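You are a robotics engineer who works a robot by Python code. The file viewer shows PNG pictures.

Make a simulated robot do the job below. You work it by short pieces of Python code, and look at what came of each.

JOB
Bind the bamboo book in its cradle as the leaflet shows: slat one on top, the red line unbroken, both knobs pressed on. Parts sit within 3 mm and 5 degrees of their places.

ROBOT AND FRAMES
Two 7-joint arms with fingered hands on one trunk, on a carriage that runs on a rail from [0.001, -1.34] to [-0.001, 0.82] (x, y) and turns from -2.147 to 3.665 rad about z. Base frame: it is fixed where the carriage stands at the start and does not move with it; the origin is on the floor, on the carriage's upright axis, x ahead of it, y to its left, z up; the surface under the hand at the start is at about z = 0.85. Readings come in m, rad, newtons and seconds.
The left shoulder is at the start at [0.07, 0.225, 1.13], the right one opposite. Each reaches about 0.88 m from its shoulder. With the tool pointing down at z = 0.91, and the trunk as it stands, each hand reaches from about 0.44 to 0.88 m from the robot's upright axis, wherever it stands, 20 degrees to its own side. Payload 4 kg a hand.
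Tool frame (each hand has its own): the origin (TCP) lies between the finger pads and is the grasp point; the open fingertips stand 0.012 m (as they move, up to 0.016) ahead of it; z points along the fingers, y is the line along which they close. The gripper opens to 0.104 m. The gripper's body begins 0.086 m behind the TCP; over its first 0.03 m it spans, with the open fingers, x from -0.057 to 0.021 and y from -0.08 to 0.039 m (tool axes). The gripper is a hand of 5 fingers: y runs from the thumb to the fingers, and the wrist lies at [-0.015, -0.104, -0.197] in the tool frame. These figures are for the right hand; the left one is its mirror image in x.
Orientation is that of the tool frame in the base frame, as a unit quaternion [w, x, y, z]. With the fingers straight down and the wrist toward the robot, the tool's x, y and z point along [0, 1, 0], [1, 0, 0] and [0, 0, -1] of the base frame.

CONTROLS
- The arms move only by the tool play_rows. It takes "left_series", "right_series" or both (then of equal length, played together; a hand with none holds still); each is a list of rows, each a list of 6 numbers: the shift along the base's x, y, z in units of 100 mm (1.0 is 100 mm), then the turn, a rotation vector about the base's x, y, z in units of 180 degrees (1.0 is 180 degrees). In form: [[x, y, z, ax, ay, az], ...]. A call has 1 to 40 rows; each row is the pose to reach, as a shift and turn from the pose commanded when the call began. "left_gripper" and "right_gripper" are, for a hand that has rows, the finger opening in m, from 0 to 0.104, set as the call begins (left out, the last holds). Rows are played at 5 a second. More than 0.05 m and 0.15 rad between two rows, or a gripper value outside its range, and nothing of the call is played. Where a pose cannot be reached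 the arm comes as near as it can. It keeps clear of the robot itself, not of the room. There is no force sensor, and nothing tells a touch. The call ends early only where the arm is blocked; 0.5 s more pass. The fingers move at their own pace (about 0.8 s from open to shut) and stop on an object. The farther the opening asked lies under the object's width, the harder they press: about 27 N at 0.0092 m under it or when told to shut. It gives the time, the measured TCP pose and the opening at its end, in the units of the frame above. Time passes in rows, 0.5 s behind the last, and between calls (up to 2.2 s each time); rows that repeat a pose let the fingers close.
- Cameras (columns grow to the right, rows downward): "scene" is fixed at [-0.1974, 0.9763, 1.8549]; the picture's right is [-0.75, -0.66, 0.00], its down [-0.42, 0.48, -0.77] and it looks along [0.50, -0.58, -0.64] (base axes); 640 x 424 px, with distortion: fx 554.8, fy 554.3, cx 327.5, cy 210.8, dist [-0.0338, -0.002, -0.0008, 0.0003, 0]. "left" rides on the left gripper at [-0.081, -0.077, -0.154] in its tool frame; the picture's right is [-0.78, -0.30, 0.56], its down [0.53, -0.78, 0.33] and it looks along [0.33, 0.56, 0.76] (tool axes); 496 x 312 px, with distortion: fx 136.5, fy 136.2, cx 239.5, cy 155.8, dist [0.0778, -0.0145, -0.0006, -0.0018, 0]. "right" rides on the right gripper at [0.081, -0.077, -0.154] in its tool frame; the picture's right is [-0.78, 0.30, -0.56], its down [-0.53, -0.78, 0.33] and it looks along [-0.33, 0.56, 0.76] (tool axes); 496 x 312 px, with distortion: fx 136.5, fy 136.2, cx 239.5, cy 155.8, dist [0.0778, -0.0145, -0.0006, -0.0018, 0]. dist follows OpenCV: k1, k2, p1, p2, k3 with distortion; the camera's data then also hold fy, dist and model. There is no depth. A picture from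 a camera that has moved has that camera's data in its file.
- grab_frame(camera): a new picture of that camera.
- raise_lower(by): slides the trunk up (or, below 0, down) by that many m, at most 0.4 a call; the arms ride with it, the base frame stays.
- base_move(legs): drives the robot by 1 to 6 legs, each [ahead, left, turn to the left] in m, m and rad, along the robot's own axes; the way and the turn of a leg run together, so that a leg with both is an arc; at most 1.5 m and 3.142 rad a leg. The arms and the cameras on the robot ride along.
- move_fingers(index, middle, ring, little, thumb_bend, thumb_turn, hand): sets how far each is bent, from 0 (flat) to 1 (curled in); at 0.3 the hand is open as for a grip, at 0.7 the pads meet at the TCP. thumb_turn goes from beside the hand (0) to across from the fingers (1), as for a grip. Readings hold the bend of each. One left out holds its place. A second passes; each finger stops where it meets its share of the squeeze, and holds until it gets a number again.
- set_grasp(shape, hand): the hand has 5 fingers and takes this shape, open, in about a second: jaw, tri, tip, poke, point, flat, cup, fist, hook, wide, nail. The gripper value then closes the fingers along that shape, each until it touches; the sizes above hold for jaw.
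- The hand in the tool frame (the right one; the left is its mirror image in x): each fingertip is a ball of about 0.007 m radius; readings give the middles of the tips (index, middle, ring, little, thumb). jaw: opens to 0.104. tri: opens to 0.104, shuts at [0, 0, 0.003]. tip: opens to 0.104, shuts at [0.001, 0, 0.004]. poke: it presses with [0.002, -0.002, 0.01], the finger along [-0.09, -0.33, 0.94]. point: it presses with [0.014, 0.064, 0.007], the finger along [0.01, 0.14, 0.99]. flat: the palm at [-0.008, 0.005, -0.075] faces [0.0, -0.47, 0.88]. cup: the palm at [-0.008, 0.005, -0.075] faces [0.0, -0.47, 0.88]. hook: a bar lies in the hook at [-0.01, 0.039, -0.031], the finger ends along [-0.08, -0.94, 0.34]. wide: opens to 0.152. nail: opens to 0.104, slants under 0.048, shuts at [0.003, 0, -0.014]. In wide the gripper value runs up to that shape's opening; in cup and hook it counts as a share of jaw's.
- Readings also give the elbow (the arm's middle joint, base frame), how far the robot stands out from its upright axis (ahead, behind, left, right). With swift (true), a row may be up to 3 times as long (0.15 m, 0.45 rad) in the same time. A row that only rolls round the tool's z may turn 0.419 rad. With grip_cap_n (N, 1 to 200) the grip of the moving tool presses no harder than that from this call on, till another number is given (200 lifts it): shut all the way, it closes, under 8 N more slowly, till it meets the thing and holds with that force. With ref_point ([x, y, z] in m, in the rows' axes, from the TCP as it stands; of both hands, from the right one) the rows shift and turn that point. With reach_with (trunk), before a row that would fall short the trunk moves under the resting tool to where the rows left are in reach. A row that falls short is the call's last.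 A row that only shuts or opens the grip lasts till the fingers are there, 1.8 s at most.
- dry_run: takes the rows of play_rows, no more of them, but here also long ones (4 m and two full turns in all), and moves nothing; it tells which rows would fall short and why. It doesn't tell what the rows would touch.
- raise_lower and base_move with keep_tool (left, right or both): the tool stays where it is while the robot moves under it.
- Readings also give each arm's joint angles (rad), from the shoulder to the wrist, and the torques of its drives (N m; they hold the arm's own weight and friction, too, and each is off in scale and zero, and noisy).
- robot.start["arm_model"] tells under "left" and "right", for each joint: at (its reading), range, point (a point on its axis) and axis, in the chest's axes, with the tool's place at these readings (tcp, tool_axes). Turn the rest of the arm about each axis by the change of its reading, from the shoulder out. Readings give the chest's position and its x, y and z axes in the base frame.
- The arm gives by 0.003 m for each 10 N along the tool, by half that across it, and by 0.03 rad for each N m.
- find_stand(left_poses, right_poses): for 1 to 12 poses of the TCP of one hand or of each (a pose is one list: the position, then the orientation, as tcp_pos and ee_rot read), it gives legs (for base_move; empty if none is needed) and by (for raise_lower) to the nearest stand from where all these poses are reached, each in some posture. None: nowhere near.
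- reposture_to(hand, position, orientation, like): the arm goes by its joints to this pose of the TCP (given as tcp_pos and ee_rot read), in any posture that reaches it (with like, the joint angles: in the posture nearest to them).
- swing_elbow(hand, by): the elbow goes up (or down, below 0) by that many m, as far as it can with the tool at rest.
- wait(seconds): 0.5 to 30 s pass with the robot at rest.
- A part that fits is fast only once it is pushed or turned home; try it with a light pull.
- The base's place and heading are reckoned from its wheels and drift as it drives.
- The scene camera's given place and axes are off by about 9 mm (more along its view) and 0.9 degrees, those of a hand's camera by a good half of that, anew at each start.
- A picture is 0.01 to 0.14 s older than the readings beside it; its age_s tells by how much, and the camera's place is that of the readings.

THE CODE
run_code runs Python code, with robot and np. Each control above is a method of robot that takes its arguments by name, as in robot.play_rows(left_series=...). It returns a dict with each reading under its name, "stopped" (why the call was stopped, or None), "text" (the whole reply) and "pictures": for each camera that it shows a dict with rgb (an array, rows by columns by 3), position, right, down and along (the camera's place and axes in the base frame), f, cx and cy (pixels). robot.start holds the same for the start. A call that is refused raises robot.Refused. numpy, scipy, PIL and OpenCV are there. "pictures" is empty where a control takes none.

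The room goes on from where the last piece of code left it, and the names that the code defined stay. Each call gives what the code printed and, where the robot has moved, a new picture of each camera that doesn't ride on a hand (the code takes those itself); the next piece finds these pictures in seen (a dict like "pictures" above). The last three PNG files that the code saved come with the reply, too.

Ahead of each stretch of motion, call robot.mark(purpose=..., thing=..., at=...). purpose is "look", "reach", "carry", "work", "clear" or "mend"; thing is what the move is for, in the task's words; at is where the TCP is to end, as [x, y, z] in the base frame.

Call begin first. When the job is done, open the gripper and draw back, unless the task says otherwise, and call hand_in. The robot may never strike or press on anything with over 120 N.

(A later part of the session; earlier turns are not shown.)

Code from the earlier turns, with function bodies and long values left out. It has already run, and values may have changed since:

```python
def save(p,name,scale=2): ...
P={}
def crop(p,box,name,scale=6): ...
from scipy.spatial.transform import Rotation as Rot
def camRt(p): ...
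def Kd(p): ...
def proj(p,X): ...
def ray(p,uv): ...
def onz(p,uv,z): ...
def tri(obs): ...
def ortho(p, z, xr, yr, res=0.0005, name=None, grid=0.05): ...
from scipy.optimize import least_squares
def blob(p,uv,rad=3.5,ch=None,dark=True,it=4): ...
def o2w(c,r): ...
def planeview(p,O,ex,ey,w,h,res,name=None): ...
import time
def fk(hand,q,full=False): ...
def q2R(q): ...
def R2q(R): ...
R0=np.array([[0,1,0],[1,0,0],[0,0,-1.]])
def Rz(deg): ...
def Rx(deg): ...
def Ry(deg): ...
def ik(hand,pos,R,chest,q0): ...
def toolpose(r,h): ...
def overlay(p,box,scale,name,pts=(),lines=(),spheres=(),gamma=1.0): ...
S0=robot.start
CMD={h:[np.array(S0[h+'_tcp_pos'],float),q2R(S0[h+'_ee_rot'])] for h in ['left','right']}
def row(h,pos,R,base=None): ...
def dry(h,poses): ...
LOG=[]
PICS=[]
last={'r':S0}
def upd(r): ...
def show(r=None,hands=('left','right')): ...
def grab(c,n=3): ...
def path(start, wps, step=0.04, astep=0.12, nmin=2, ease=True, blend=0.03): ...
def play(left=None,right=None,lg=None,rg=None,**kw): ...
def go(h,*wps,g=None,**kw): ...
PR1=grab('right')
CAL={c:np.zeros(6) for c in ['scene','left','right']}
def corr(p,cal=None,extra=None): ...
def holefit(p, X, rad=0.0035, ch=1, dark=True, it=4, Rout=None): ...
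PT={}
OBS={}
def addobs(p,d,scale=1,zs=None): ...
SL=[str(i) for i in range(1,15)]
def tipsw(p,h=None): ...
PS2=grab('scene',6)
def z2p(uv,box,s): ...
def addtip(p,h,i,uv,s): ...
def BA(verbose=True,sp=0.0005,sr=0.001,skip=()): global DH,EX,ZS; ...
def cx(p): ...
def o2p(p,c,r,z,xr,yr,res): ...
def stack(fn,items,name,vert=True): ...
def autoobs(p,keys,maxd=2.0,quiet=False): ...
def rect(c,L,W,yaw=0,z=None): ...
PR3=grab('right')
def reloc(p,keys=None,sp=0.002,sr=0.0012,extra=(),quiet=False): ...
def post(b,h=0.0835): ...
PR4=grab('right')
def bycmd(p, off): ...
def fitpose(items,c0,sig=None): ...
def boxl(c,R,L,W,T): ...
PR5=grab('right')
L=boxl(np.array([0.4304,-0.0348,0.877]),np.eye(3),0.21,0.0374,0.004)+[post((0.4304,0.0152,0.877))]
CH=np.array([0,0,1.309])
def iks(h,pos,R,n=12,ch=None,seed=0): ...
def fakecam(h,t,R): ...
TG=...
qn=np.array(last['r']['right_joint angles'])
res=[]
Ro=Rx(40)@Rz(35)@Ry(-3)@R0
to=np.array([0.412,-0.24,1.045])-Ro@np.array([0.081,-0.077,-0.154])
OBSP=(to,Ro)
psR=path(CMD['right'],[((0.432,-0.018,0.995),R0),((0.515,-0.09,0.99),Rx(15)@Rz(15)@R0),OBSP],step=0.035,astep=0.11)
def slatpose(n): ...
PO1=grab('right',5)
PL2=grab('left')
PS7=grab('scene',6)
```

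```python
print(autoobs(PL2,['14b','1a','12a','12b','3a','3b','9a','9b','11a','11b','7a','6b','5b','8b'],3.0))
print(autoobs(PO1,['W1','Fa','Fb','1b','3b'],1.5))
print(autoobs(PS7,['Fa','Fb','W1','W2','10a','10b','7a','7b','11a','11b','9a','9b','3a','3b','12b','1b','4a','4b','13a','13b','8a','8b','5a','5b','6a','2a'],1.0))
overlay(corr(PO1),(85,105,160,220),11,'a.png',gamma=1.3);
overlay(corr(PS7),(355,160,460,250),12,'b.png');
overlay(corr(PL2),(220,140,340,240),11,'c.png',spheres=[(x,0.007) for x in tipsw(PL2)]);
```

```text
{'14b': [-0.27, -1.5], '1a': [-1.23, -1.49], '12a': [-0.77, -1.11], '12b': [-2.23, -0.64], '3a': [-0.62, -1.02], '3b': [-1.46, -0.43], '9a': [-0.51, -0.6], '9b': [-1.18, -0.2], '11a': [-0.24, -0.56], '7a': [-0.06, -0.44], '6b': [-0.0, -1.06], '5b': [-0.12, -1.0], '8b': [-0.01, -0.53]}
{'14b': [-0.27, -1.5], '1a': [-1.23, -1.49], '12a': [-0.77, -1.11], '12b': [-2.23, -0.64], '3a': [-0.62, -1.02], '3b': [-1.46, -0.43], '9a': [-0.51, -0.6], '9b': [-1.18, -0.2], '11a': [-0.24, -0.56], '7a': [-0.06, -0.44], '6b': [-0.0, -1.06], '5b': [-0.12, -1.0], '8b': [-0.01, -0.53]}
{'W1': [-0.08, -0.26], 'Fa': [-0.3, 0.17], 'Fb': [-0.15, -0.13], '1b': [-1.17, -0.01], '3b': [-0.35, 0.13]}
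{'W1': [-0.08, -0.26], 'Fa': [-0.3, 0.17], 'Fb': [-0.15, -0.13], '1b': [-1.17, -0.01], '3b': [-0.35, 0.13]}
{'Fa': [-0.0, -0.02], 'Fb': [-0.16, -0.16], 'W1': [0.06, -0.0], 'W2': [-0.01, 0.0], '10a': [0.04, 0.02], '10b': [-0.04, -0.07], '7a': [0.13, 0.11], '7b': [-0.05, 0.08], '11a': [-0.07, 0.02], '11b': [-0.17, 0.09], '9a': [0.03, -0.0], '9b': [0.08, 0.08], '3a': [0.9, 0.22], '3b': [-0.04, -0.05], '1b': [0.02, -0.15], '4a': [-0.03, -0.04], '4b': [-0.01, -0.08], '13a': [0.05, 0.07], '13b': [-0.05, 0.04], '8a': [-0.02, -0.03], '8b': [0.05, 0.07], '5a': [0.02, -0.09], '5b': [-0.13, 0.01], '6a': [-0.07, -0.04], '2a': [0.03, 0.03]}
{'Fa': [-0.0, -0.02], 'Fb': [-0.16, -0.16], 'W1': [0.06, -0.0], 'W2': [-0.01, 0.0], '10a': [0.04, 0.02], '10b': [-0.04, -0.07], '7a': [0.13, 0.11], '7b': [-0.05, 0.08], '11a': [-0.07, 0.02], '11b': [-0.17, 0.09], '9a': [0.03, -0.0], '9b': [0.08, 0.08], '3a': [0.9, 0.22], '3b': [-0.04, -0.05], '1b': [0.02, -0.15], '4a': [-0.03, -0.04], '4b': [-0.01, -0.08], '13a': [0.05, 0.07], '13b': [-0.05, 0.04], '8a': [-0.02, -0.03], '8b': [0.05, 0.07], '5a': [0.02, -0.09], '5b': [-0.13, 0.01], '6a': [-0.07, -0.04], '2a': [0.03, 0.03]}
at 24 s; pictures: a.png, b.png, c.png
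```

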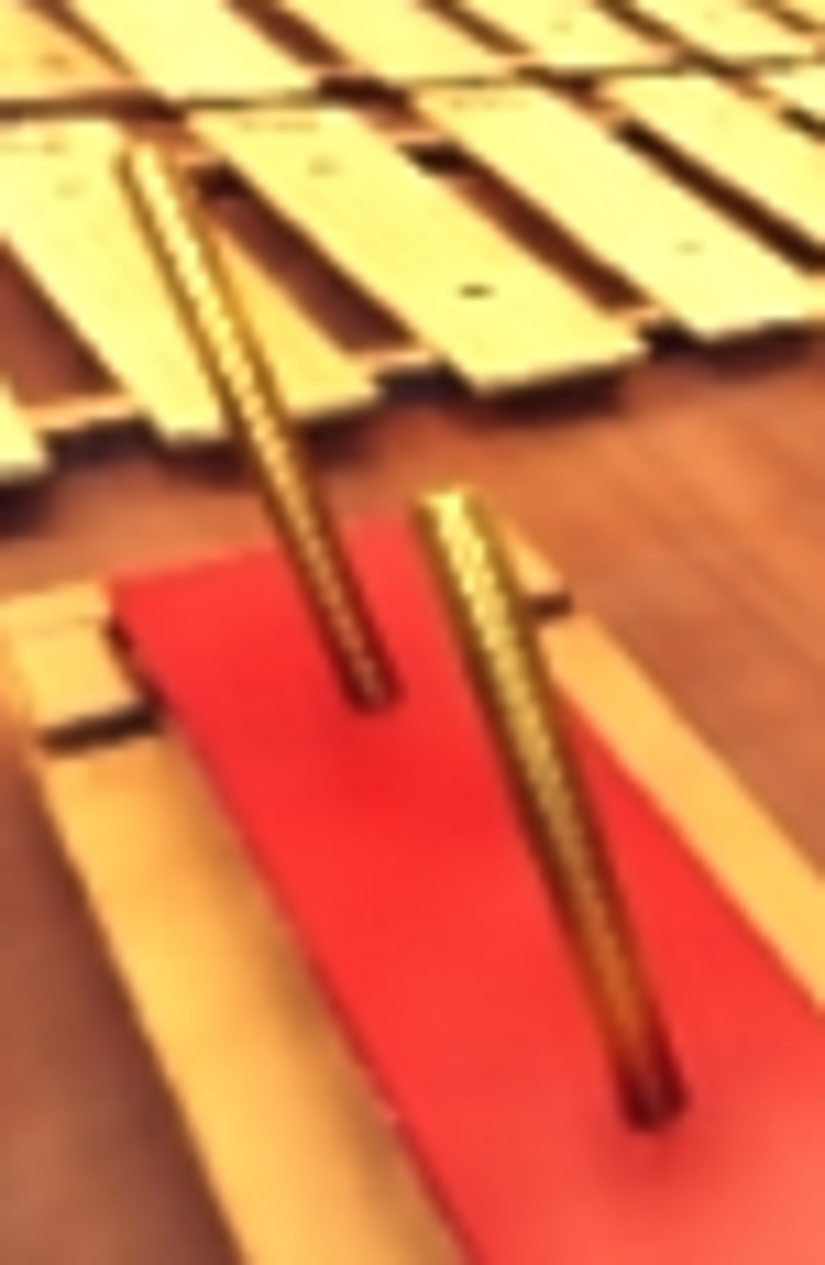

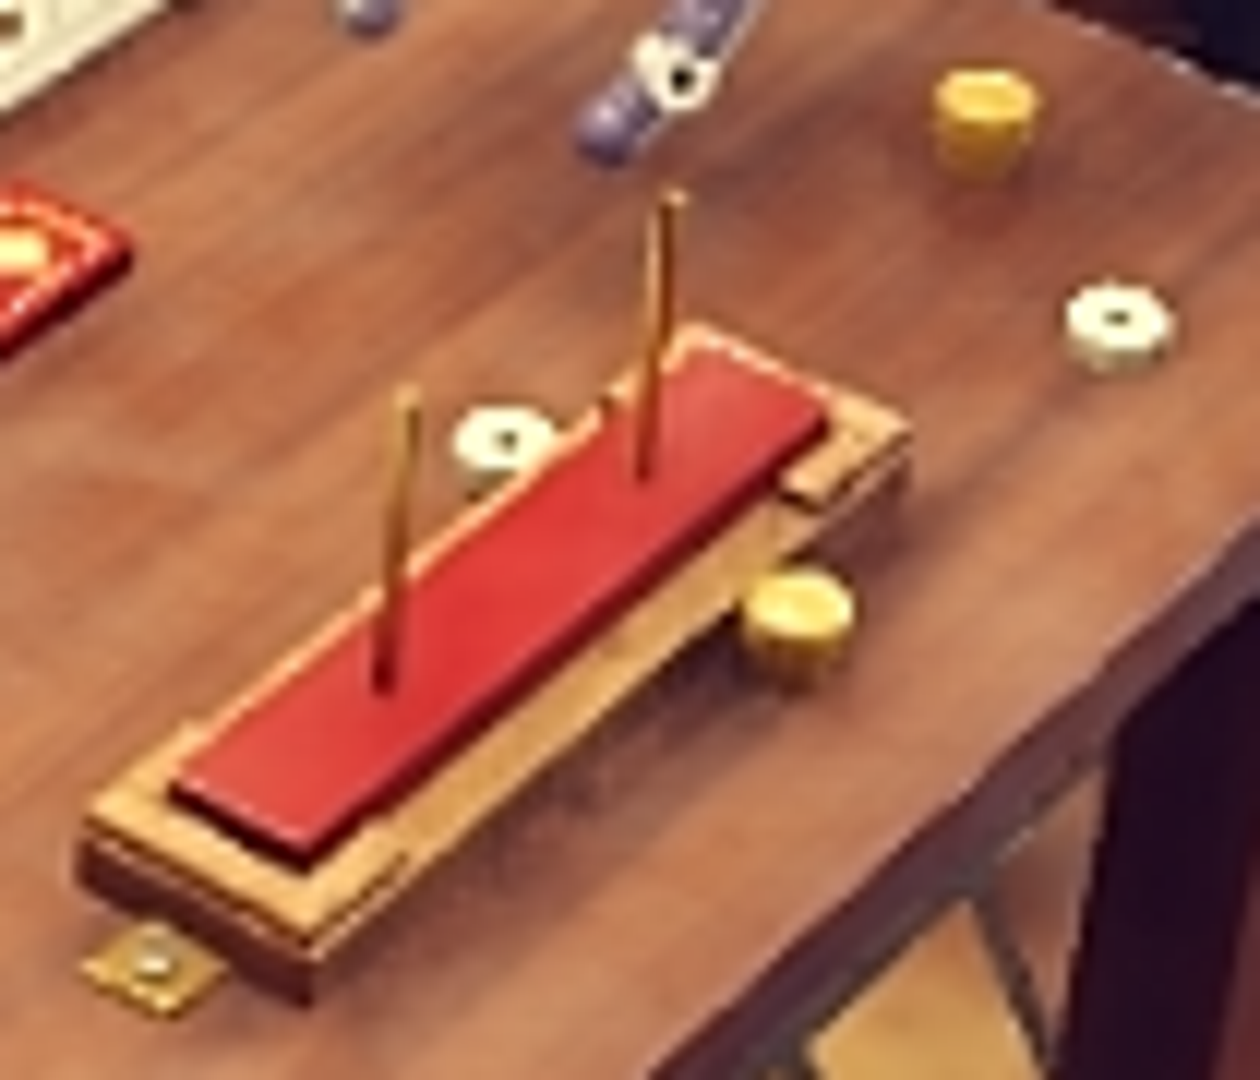

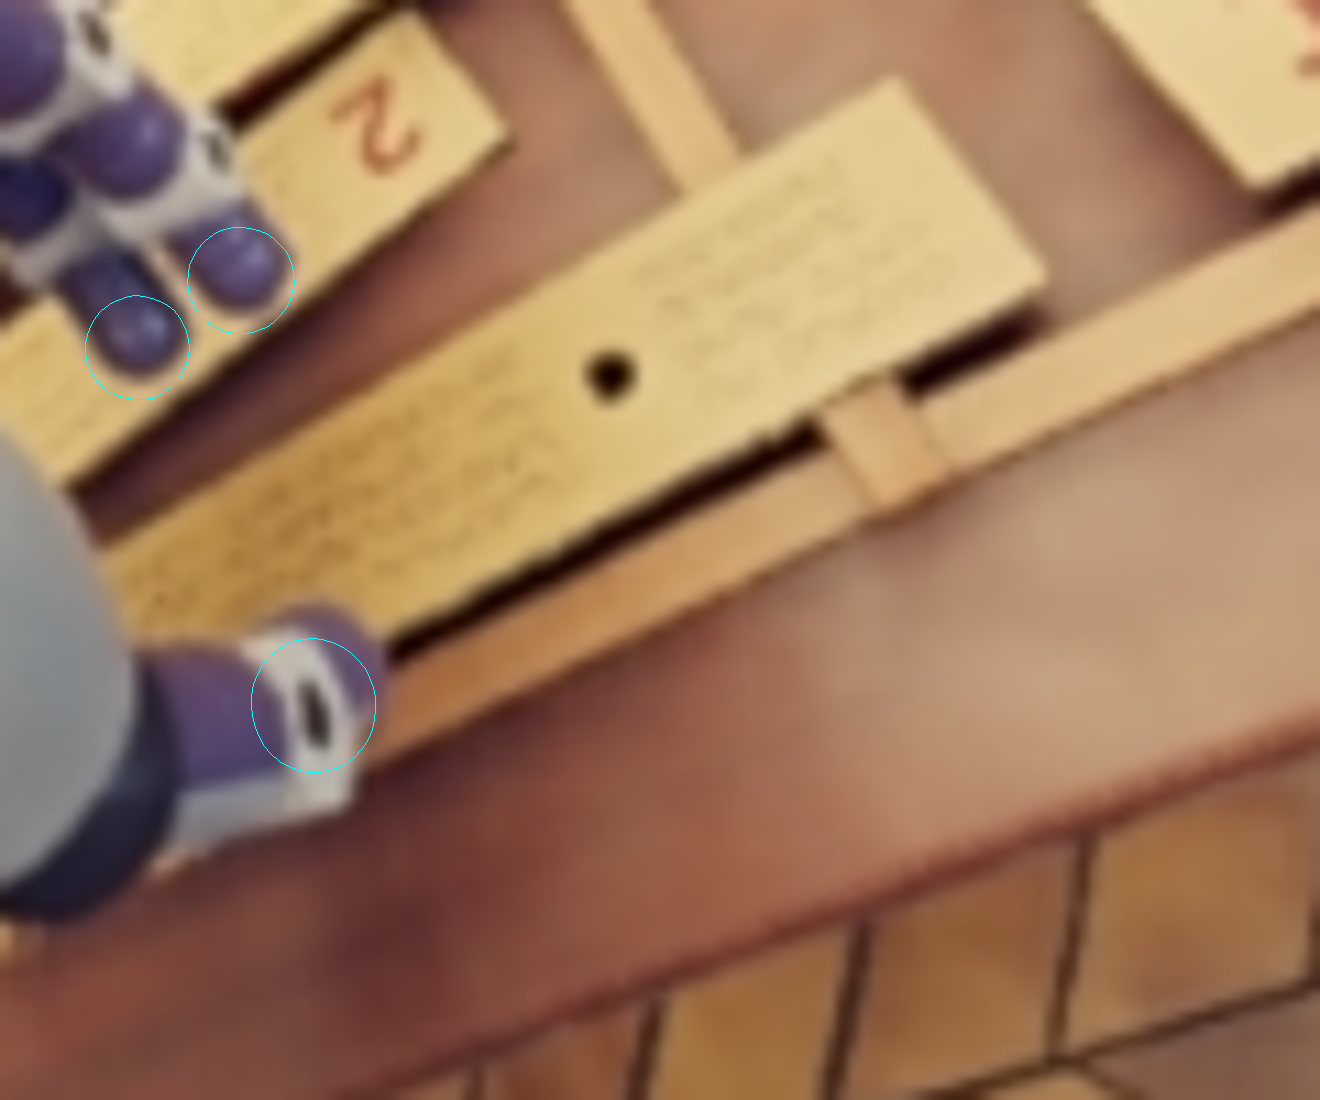

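```python
MT={'left':np.array([-0.081,-0.077,-0.154]),'right':np.array([0.081,-0.077,-0.154])}
RM={h:camRt(P[h])[0]@R0 for h in MT}
def ptool(p,ex=None):
    # tool pose that belongs to a hand picture
    h=p['cam']; Rc,c=camRt(p); ex=EX.get(p['id'],np.zeros(6)) if ex is None else ex
    R=(Rot.from_rotvec(ex[:3]).as_matrix()@Rc).T@RM[h]
    return c+Rc.T@ex[3:]-R@MT[h],R
def grab(c,n=3):
    ims=[]
    for i in range(n):
        p=robot.grab_frame(camera=c)['pictures'][c]; ims.append(p['rgb'].astype(float))
    p=dict(p); p['rgb']=np.clip(np.mean(ims,0)+0.5,0,255).astype(np.uint8); p['cam']=c; p['r']=LOG[-1]; p['id']=len(PICS)
    if c!='scene': p['cmd']=CMD[c][0].copy(); p['cmdR']=CMD[c][1].copy()
    PICS.append(p); return p
P['left']['cmd']=np.array(S0['left_tcp_pos']); PR3['cmd']=np.array([0.5548,-0.001,0.8645]); PR4['cmd']=np.array([0.4287,-0.0175,0.8905]); PO1['cmd']=OBSP[0].copy(); PL2['cmd']=np.array([0.393,0.467,0.90])
for k in [k for k in OBS if k[0]==PR5['id']]+[(PS7['id'],'3a'),(PO1['id'],'1b')]: OBS.pop(k,None)
TIP2=[]
def addtip2(p,i,uv,s): TIP2.append((p,np.array(p['r'][p['cam']+'_fingertips'][i]),uv,s))
for i,uv in [(0,(318,360)),(1,(425,432)),(4,(200,875))]: addtip2(PR1,i,z2p(uv,(215,130),12),1.0)
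for i,uv in [(0,(395,255)),(1,(322,303)),(2,(238,345)),(4,(620,1005))]: addtip2(P['left'],i,z2p(uv,(190,120),9),1.2)
for i,uv in [(0,(385,252)),(1,(455,298)),(2,(538,335)),(4,(180,975))]: addtip2(P['right'],i,z2p(uv,(205,120),9),1.2)
for i,uv in [(0,(238,262)),(1,(134,327)),(4,(322,665))]: addtip2(PL2,i,z2p(uv,(220,140),11),0.8)
bo,bs=(85,105),(355,160)
MAN={}
def man(p,k,uv,s=0.25): OBS[(p['id'],k)]=np.array(uv); MAN[(p['id'],k)]=s
man(PO1,'Ta',z2p((140,153),bo,11),0.3); man(PO1,'Tb',z2p((445,503),bo,11),0.3); man(PO1,'Ba',z2p((372,700),bo,11)); man(PO1,'Bb',z2p((655,1110),bo,11))
man(PS7,'Ta',z2p((408,395),bs,12)); man(PS7,'Tb',z2p((674,198),bs,12)); man(PS7,'Ba',z2p((383,683),bs,12)); man(PS7,'Bb',z2p((643,473),bs,12))
PT.update(Ta=np.array([0.43,0.015,0.961]),Tb=np.array([0.43,-0.085,0.961]),Ba=np.array([0.43,0.015,0.877]),Bb=np.array([0.43,-0.085,0.877]))
OFF={'left':np.zeros(3),'right':np.zeros(3)}
def BA(verbose=True):
    keys=sorted({k for _,k in OBS}); ids=sorted({i for i,_ in OBS}); hid=[i for i in ids if PICS[i]['cam']!='scene']
    cams=['scene','left','right']
    x0=np.r_[np.concatenate([CAL[c] for c in cams]),np.concatenate([PT[k] for k in keys]),np.concatenate([EX.get(i,np.zeros(6)) for i in hid]),OFF['left'],OFF['right'],0.862,0.1]
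    byid={i:[k for (j,k) in OBS if j==i] for i in ids}
    U={i:np.array([OBS[(i,k)] for k in byid[i]]) for i in ids}; W={i:np.array([1/MAN.get((i,k),0.12) for k in byid[i]])[:,None] for i in ids}
    def unpack(x):
        cal={c:x[6*i:6*i+6] for i,c in enumerate(cams)}; n=18+3*len(keys)
        return cal,dict(zip(keys,x[18:n].reshape(-1,3))),dict(zip(hid,x[n:-8].reshape(-1,6))),{'left':x[-8:-5],'right':x[-5:-2]},x[-2],x[-1]
    def f(x,rep=False):
        cal,pt,ex,off,zs,d=unpack(x); o=[]
        for i in ids:
            p=PICS[i]; pc=corr(p,cal[p['cam']],ex.get(i)); e=proj(pc,np.array([pt[k] for k in byid[i]]))-U[i]
            o.append((e*W[i]).ravel()); ce=''
            if i in ex:
                t,R=ptool(p,ex[i]); h=p['cam']
                o+=[ex[i][:3]/0.001,ex[i][3:]/0.001,(t-p['r'][h+'_tcp_pos'])/0.0011]
                if 'cmd' in p: o.append((t-p['cmd']-off[h])/0.0006); ce=np.round((t-p['cmd'])*1000,1)
            if rep: print(i,p['cam'],len(e),'rms',e.std().round(2),'worst',byid[i][np.abs(e).max(1).argmax()],np.abs(e).max().round(2),'ex',np.round(ex[i]*1000,1) if i in ex else '','true-cmd',ce)
        for p,X,uv,s in TIP2:
            t,R=ptool(p,np.zeros(6)); e=proj(corr(p,cal[p['cam']]),R@X+t)-uv; o.append(e/s)
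            if rep: print('tip',p['id'],e.round(1),end='; ')
        for c in cams:
            s=1 if c=='scene' else 0.6; o.append(cal[c][:3]/(0.009*s)); o.append(cal[c][3:]/(0.0055*s))
        for s in SL+['F','B','T']:
            if s+'a' in pt and s+'b' in pt: o.append([(np.linalg.norm(pt[s+'a']-pt[s+'b'])-d)/0.0001])
            if s not in('2','F','B','T'): o.append([(pt[s+e][2]-zs)/0.0001 for e in 'ab' if s+e in pt])
        o.append([(pt[s+'a'][2]-pt[s+'b'][2])/0.0001 for s in 'FBT']+[(d-0.1)/0.0003])
        o.append((pt['Ta']-pt['Ba'])[:2]/0.0001); o.append((pt['Tb']-pt['Bb'])[:2]/0.0001)
        o.append([(pt[k][2]-PT[k][2])/0.05 for k in keys]); o.append(x[-8:-2]/0.003)
        return np.concatenate(o)
    s=least_squares(f,x0,x_scale=0.001,loss='soft_l1',f_scale=2,max_nfev=25)
    cal,pt,ex,off,zs,d=unpack(s.x); cov=np.linalg.inv(s.jac.T@s.jac); sd=np.sqrt(np.diag(cov))
    for c in cams: CAL[c]=cal[c].copy()
    for k in pt: PT[k]=pt[k].copy()
    global ZS,DH; EX.update(ex); OFF.update(off); ZS=zs; DH=d
    if verbose:
        f(s.x,True); print()
        for i,c in enumerate(cams): print(c,np.round(cal[c]*1000,1),'sd',np.round(sd[6*i:6*i+6]*1000,1))
        print('zs',round(zs,4),sd[-2].round(4),'d',round(d,5),sd[-1].round(5),'off',{h:np.round(off[h]*1000,1) for h in off})
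t0=time.time(); BA(); print(time.time()-t0)
for k in ['Ta','Tb','Ba','Bb','Fa','Fb','W1','W2','2a','2b','14a','14b']: print(k,PT[k].round(4))
ortho(cx(PL2),0.8535,(0.35,0.47),(0.14,0.56),0.0003,'a.png',grid=0.02);
```

```text
0 scene 25 rms 0.06 worst 1b 0.17 ex  true-cmd 
1 left 29 rms 0.07 worst 10a 0.22 ex [ 0.1  0.6  0.1 -0.  -0.8 -0.3] true-cmd [ 0.5  0.7 -0.9]
2 right 10 rms 0.07 worst Fa 0.26 ex [ 0.6 -0.5 -0.3  0.8  1.7 -0.6] true-cmd [ 1.3 -0.2 -1. ]
3 scene 3 rms 0.09 worst 11b 0.16 ex  true-cmd 
4 right 12 rms 0.06 worst 7a 0.1 ex [ 0.8 -0.4 -0.5  0.1  0.8 -0.1] true-cmd [ 1.6 -1.  -1.8]
7 right 7 rms 0.06 worst Fb 0.14 ex [-0.2  0.2  0.3  0.7 -0.5  0.6] true-cmd [ 1.8  0.7 -0.4]
9 right 5 rms 0.06 worst Fa 0.13 ex [-0.8  0.9  0.6 -1.   0.1  0.3] true-cmd [ 1.8 -0.  -1.3]
11 right 6 rms 0.05 worst 11b 0.11 ex [-0.2 -0.  -0.2  0.4 -0.1  0.1] true-cmd [ 1.  -0.1 -1.2]
15 right 8 rms 0.1 worst Ba 0.25 ex [ 0.1 -0.4 -0.   0.2 -0.   1.1] true-cmd [ 0.4 -0.7 -1.9]
16 left 13 rms 0.05 worst 5b 0.12 ex [-0.1 -0.6  0.1 -0.3  0.7 -1.3] true-cmd [-0.4 -0.7  0.4]
17 scene 28 rms 0.1 worst Ta 0.39 ex  true-cmd 
tip 4 [-0.7  0.2]; tip 4 [-0.4  0.3]; tip 4 [0.8 0.2]; tip 1 [0.3 0.2]; tip 1 [0.7 0. ]; tip 1 [ 0.6 -0. ]; tip 1 [-1.4 -2.7]; tip 2 [-0.1 -0.2]; tip 2 [-0.4  0.1]; tip 2 [-0.6  0.9]; tip 2 [ 0.2 -2.1]; tip 16 [ 0.5 -0.1]; tip 16 [0.6 0.1]; tip 16 [-0.6  1. ]; 
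scene [-4.1  1.8  0.5  5.9  3.2  5.3] sd [1.  1.5 1.1 2.2 1.7 1.8]
left [-1.1 -1.3  3.2 -2.   0.1  1.2] sd [1.5 1.3 1.4 0.6 0.6 0.9]
right [ 3.1 -2.7 -2.5 -2.4  0.8 -3.5] sd [1.2 1.3 1.2 0.6 0.5 0.7]
zs 0.8635 0.0007 d 0.10008 0.00012 off {'left': array([ 0. , -0. , -0.2]), 'right': array([ 1.3, -0.2, -1.3])}
30.74079394340515
Ta [0.4304 0.0145 0.9635]
Tb [ 0.4307 -0.0856  0.9634]
Ba [0.4304 0.0145 0.8827]
Bb [ 0.4307 -0.0856  0.8827]
Fa [0.6131 0.0496 0.8594]
Fb [ 0.6129 -0.0505  0.8594]
W1 [ 0.4788 -0.1021  0.8578]
W2 [ 0.3973 -0.2467  0.853 ]
2a [0.4297 0.5772 0.866 ]
2b [0.4466 0.4789 0.8583]
14a [0.3911 0.5275 0.8634]
14b [0.3935 0.4274 0.8635]
at 24 s; pictures: a.png
```

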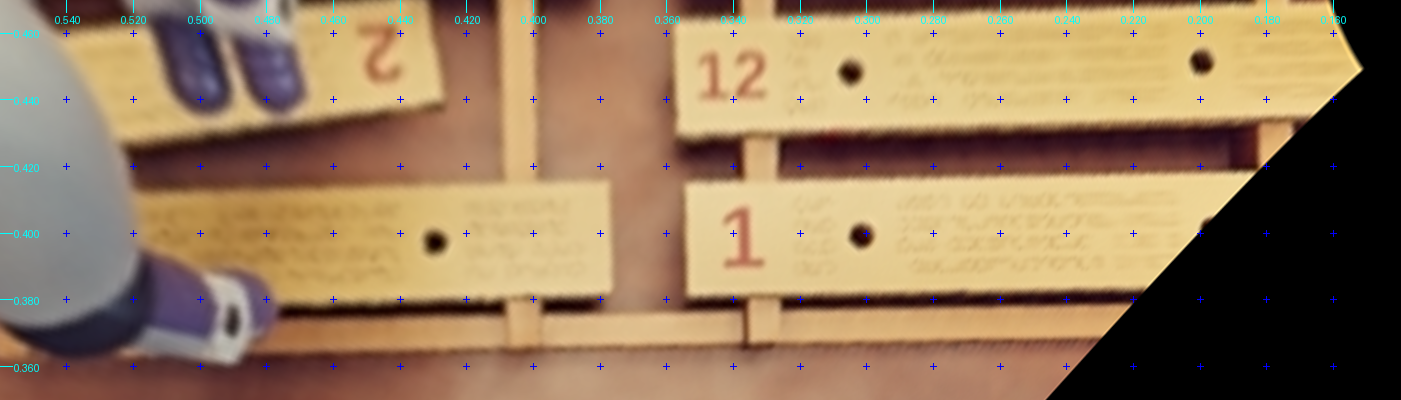

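```python
w=0.0187;l=0.105
items=[(PO1,(-w,l,0),z2p((110,582),bo,11)),(PO1,(w,l,0),z2p((393,515),bo,11)),(PO1,(-w,-l,0),z2p((722,1060),(0,40),5)),(PO1,(w,-l,0),z2p((905,928),(0,40),5)),
(PS7,(w,l,0),z2p((172,785),bs,12)),(PS7,(-w,l,0),z2p((305,850),bs,12)),(PS7,(-w,-l,0),z2p((828,410),bs,12)),(PS7,(w,-l,0),z2p((712,352),bs,12))]
c,R=fitpose(items,(0.43,-0.035,0.88))
L=boxl(c,R,0.21,0.0374,0.005)+[np.array([c+R@[0,s*0.05,0],c+R@[0,s*0.05,0.0835]]) for s in(1,-1)]+[rect((0.4304,-0.0348,0.8745),0.2115+0.024,0.0403+0.021)]
overlay(cx(PO1),(70,105,210,290),7,'a.png',lines=L,pts=[PT['Ta'],PT['Tb']]);
overlay(cx(PS7),(355,160,460,250),12,'b.png',lines=L,pts=[PT['Ta'],PT['Tb']]);
stack(lambda p:ortho(cx(p),0.854,(0.35,0.41),(0.14,0.56),0.0003,'t.png',grid=0.02),[PL2,P['left'],PS2],'c.png')
```

```text
pose [ 0.4305 -0.0335  0.88  ] [ 0.39 -0.08  0.38] [-1.55  0.24  1.51 -0.15 -0.36  0.35  0.62 -0.23 -0.68 -0.27 -0.43  0.5
  0.46  0.15 -0.84 -0.29]
at 24 s; pictures: a.png, b.png, c.png
```

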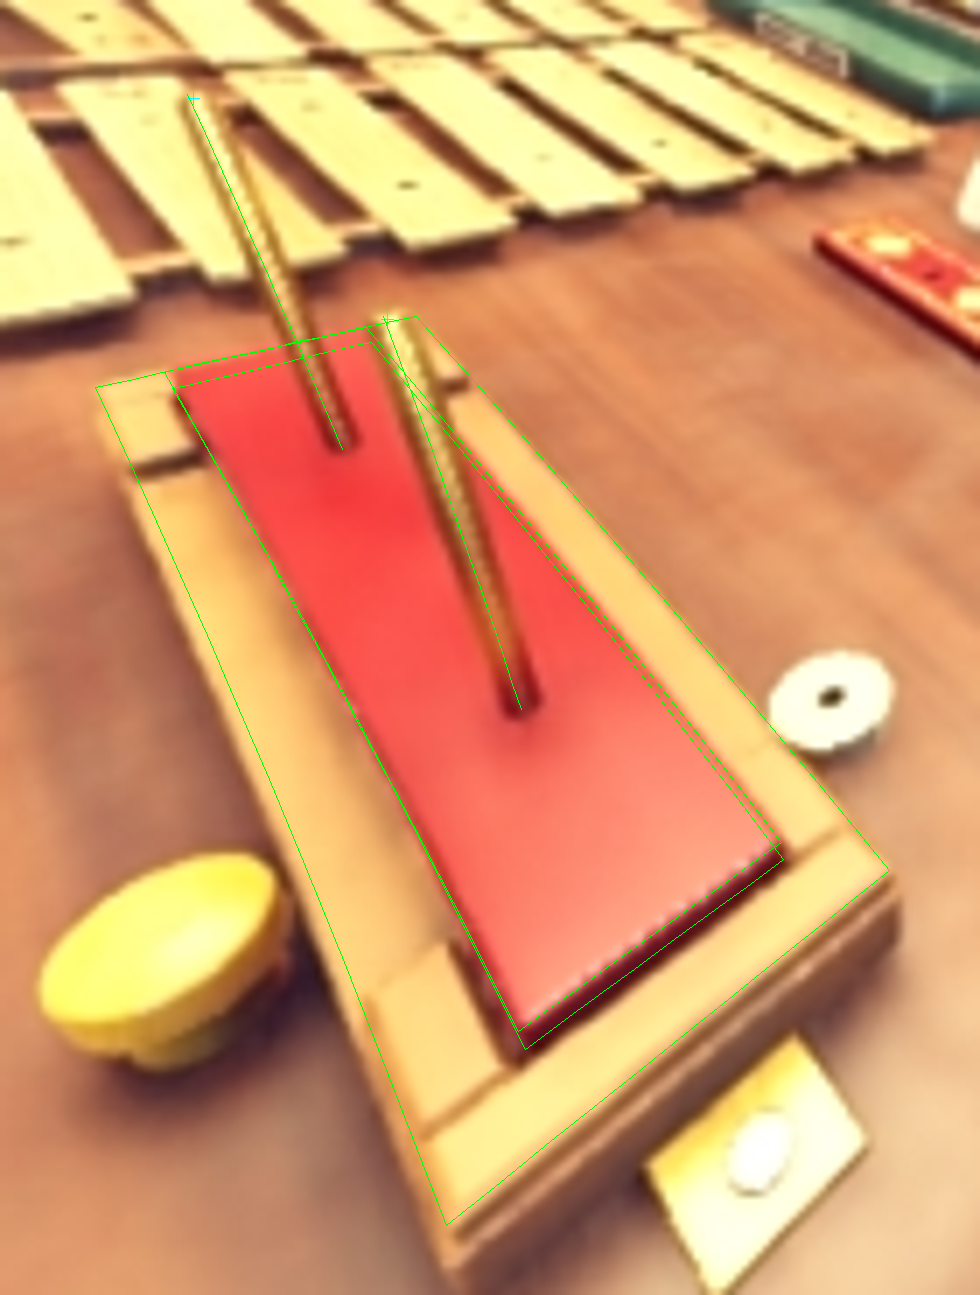

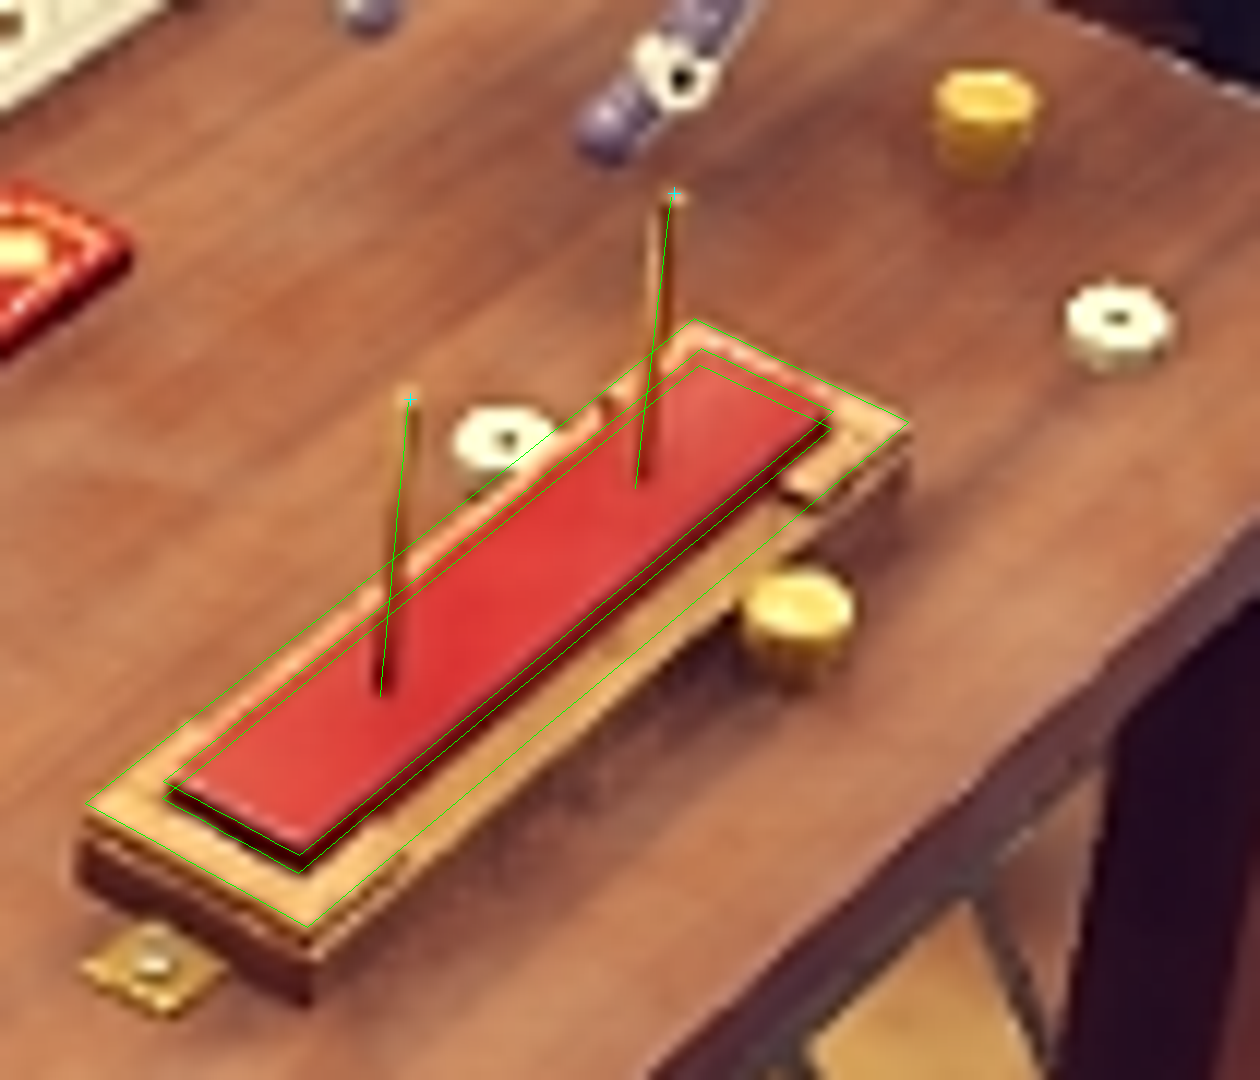

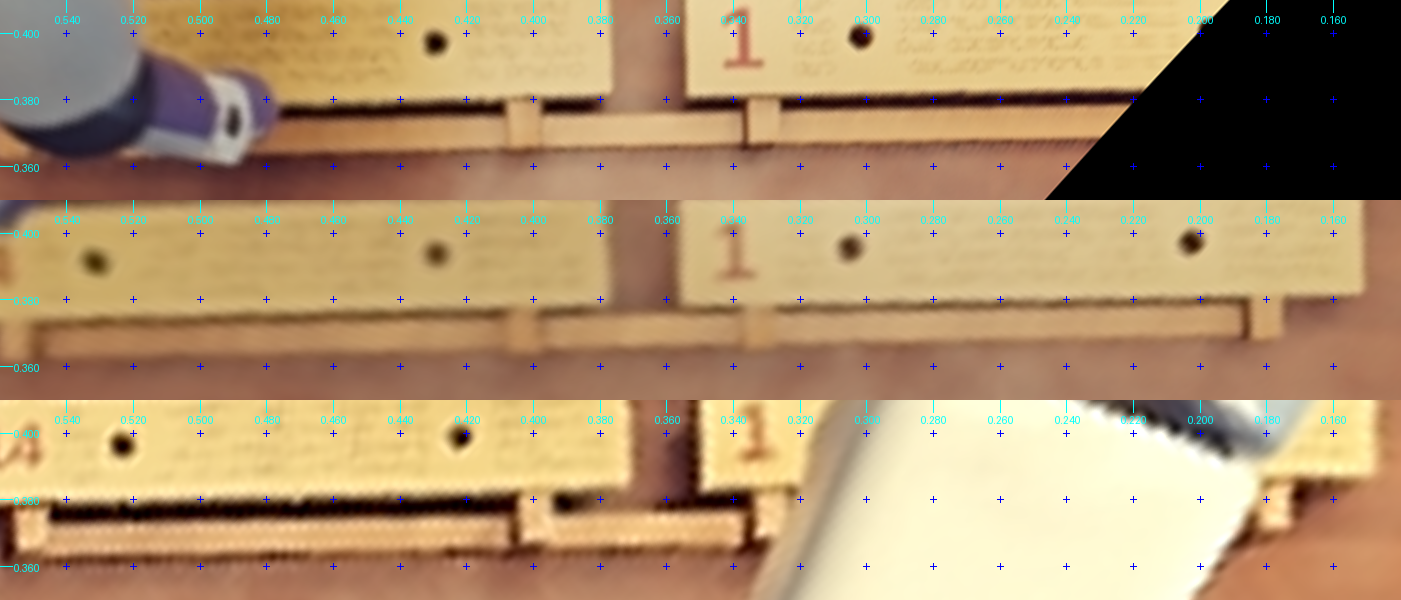

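```python
r=go('left',((0.3937,0.467,0.866),Rz(1.5)@R0),step=0.018); show(hands=['left'])
PL3=grab('left')
r=play(lg=0.0,grip_cap_n=12); show(hands=['left'])
PL4=grab('left'); PO2=grab('right')
for p in [PL3,PL4]:
    autoobs(p,['1a','12a','12b','3a','3b','9a','9b','11a','6b','5b'],3.0,quiet=True); reloc(p); print('true-cmd',np.round((ptool(p)[0]-p['cmd'])*1000,1))
def tipsx(p): t,R=ptool(p); return np.array(p['r'][p['cam']+'_fingertips'])@R.T+t
c14,y14=slatpose(14)
for p,n in [(PL3,'a.png'),(PL4,'b.png')]: overlay(cx(p),(180,120,350,250),8,n,pts=[PT['14b']],spheres=[(x,0.007) for x in tipsx(p)[[0,1,4]]],lines=[rect(c14,0.2,0.032,y14)]);
overlay(cx(PO2),(0,40,120,140),10,'c.png');
```

```text
left tcp [0.3952 0.4678 0.8645] err mm [ 1.5  0.8 -1.5] rot err deg [-0.08  0.08 -0.04] w 0.0379
   tips [[-0.0093, 0.0256, 0.0035], [0.0087, 0.0258, 0.0038], [0.0252, -0.0072, -0.0555], [0.0367, -0.008, -0.0624], [0.0002, -0.0273, 0.0027]] bend [0.56, 0.56, 0.95, 0.96, 0.55, 1.0]
   q [-0.438, 0.637, 0.394, 1.894, 0.782, -0.983, -0.096] tau [2.28, 9.32, 5.18, 5.03, 0.13, 0.64, -0.01] elbow [-0.0247, 0.4353, 1.0588]
t 25.6 chest [0.0, -0.0004, 1.3105]
left tcp [0.3948 0.4677 0.8644] err mm [ 1.1  0.7 -1.6] rot err deg [-0.16 -0.    0.04] w 0.027
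   tips [[-0.0088, 0.0168, 0.0039], [0.0086, 0.0166, 0.0041], [0.0246, -0.0071, -0.0562], [0.0366, -0.008, -0.0629], [0.0002, -0.0273, 0.0027]] bend [0.63, 0.63, 0.96, 0.97, 0.56, 1.0]
   q [-0.44, 0.637, 0.394, 1.894, 0.782, -0.983, -0.096] tau [2.13, 9.42, 5.67, 5.48, 0.2, 0.82, 0.07] elbow [-0.0296, 0.4316, 1.0592]
t 26.7 chest [0.0, -0.0004, 1.3105]
reloc 18 [ 1.1 -0.   0.7 -0.4 -0.3  0.2] rms 0.08 n 7
true-cmd [-0.   0.5 -0.4]
reloc 19 [ 0.4 -0.2  0.4 -0.5 -0.6  0.4] rms 0.07 n 7
true-cmd [ 0.   0.4 -0.5]
at 27 s; pictures: scene, a.png, b.png, c.png
```

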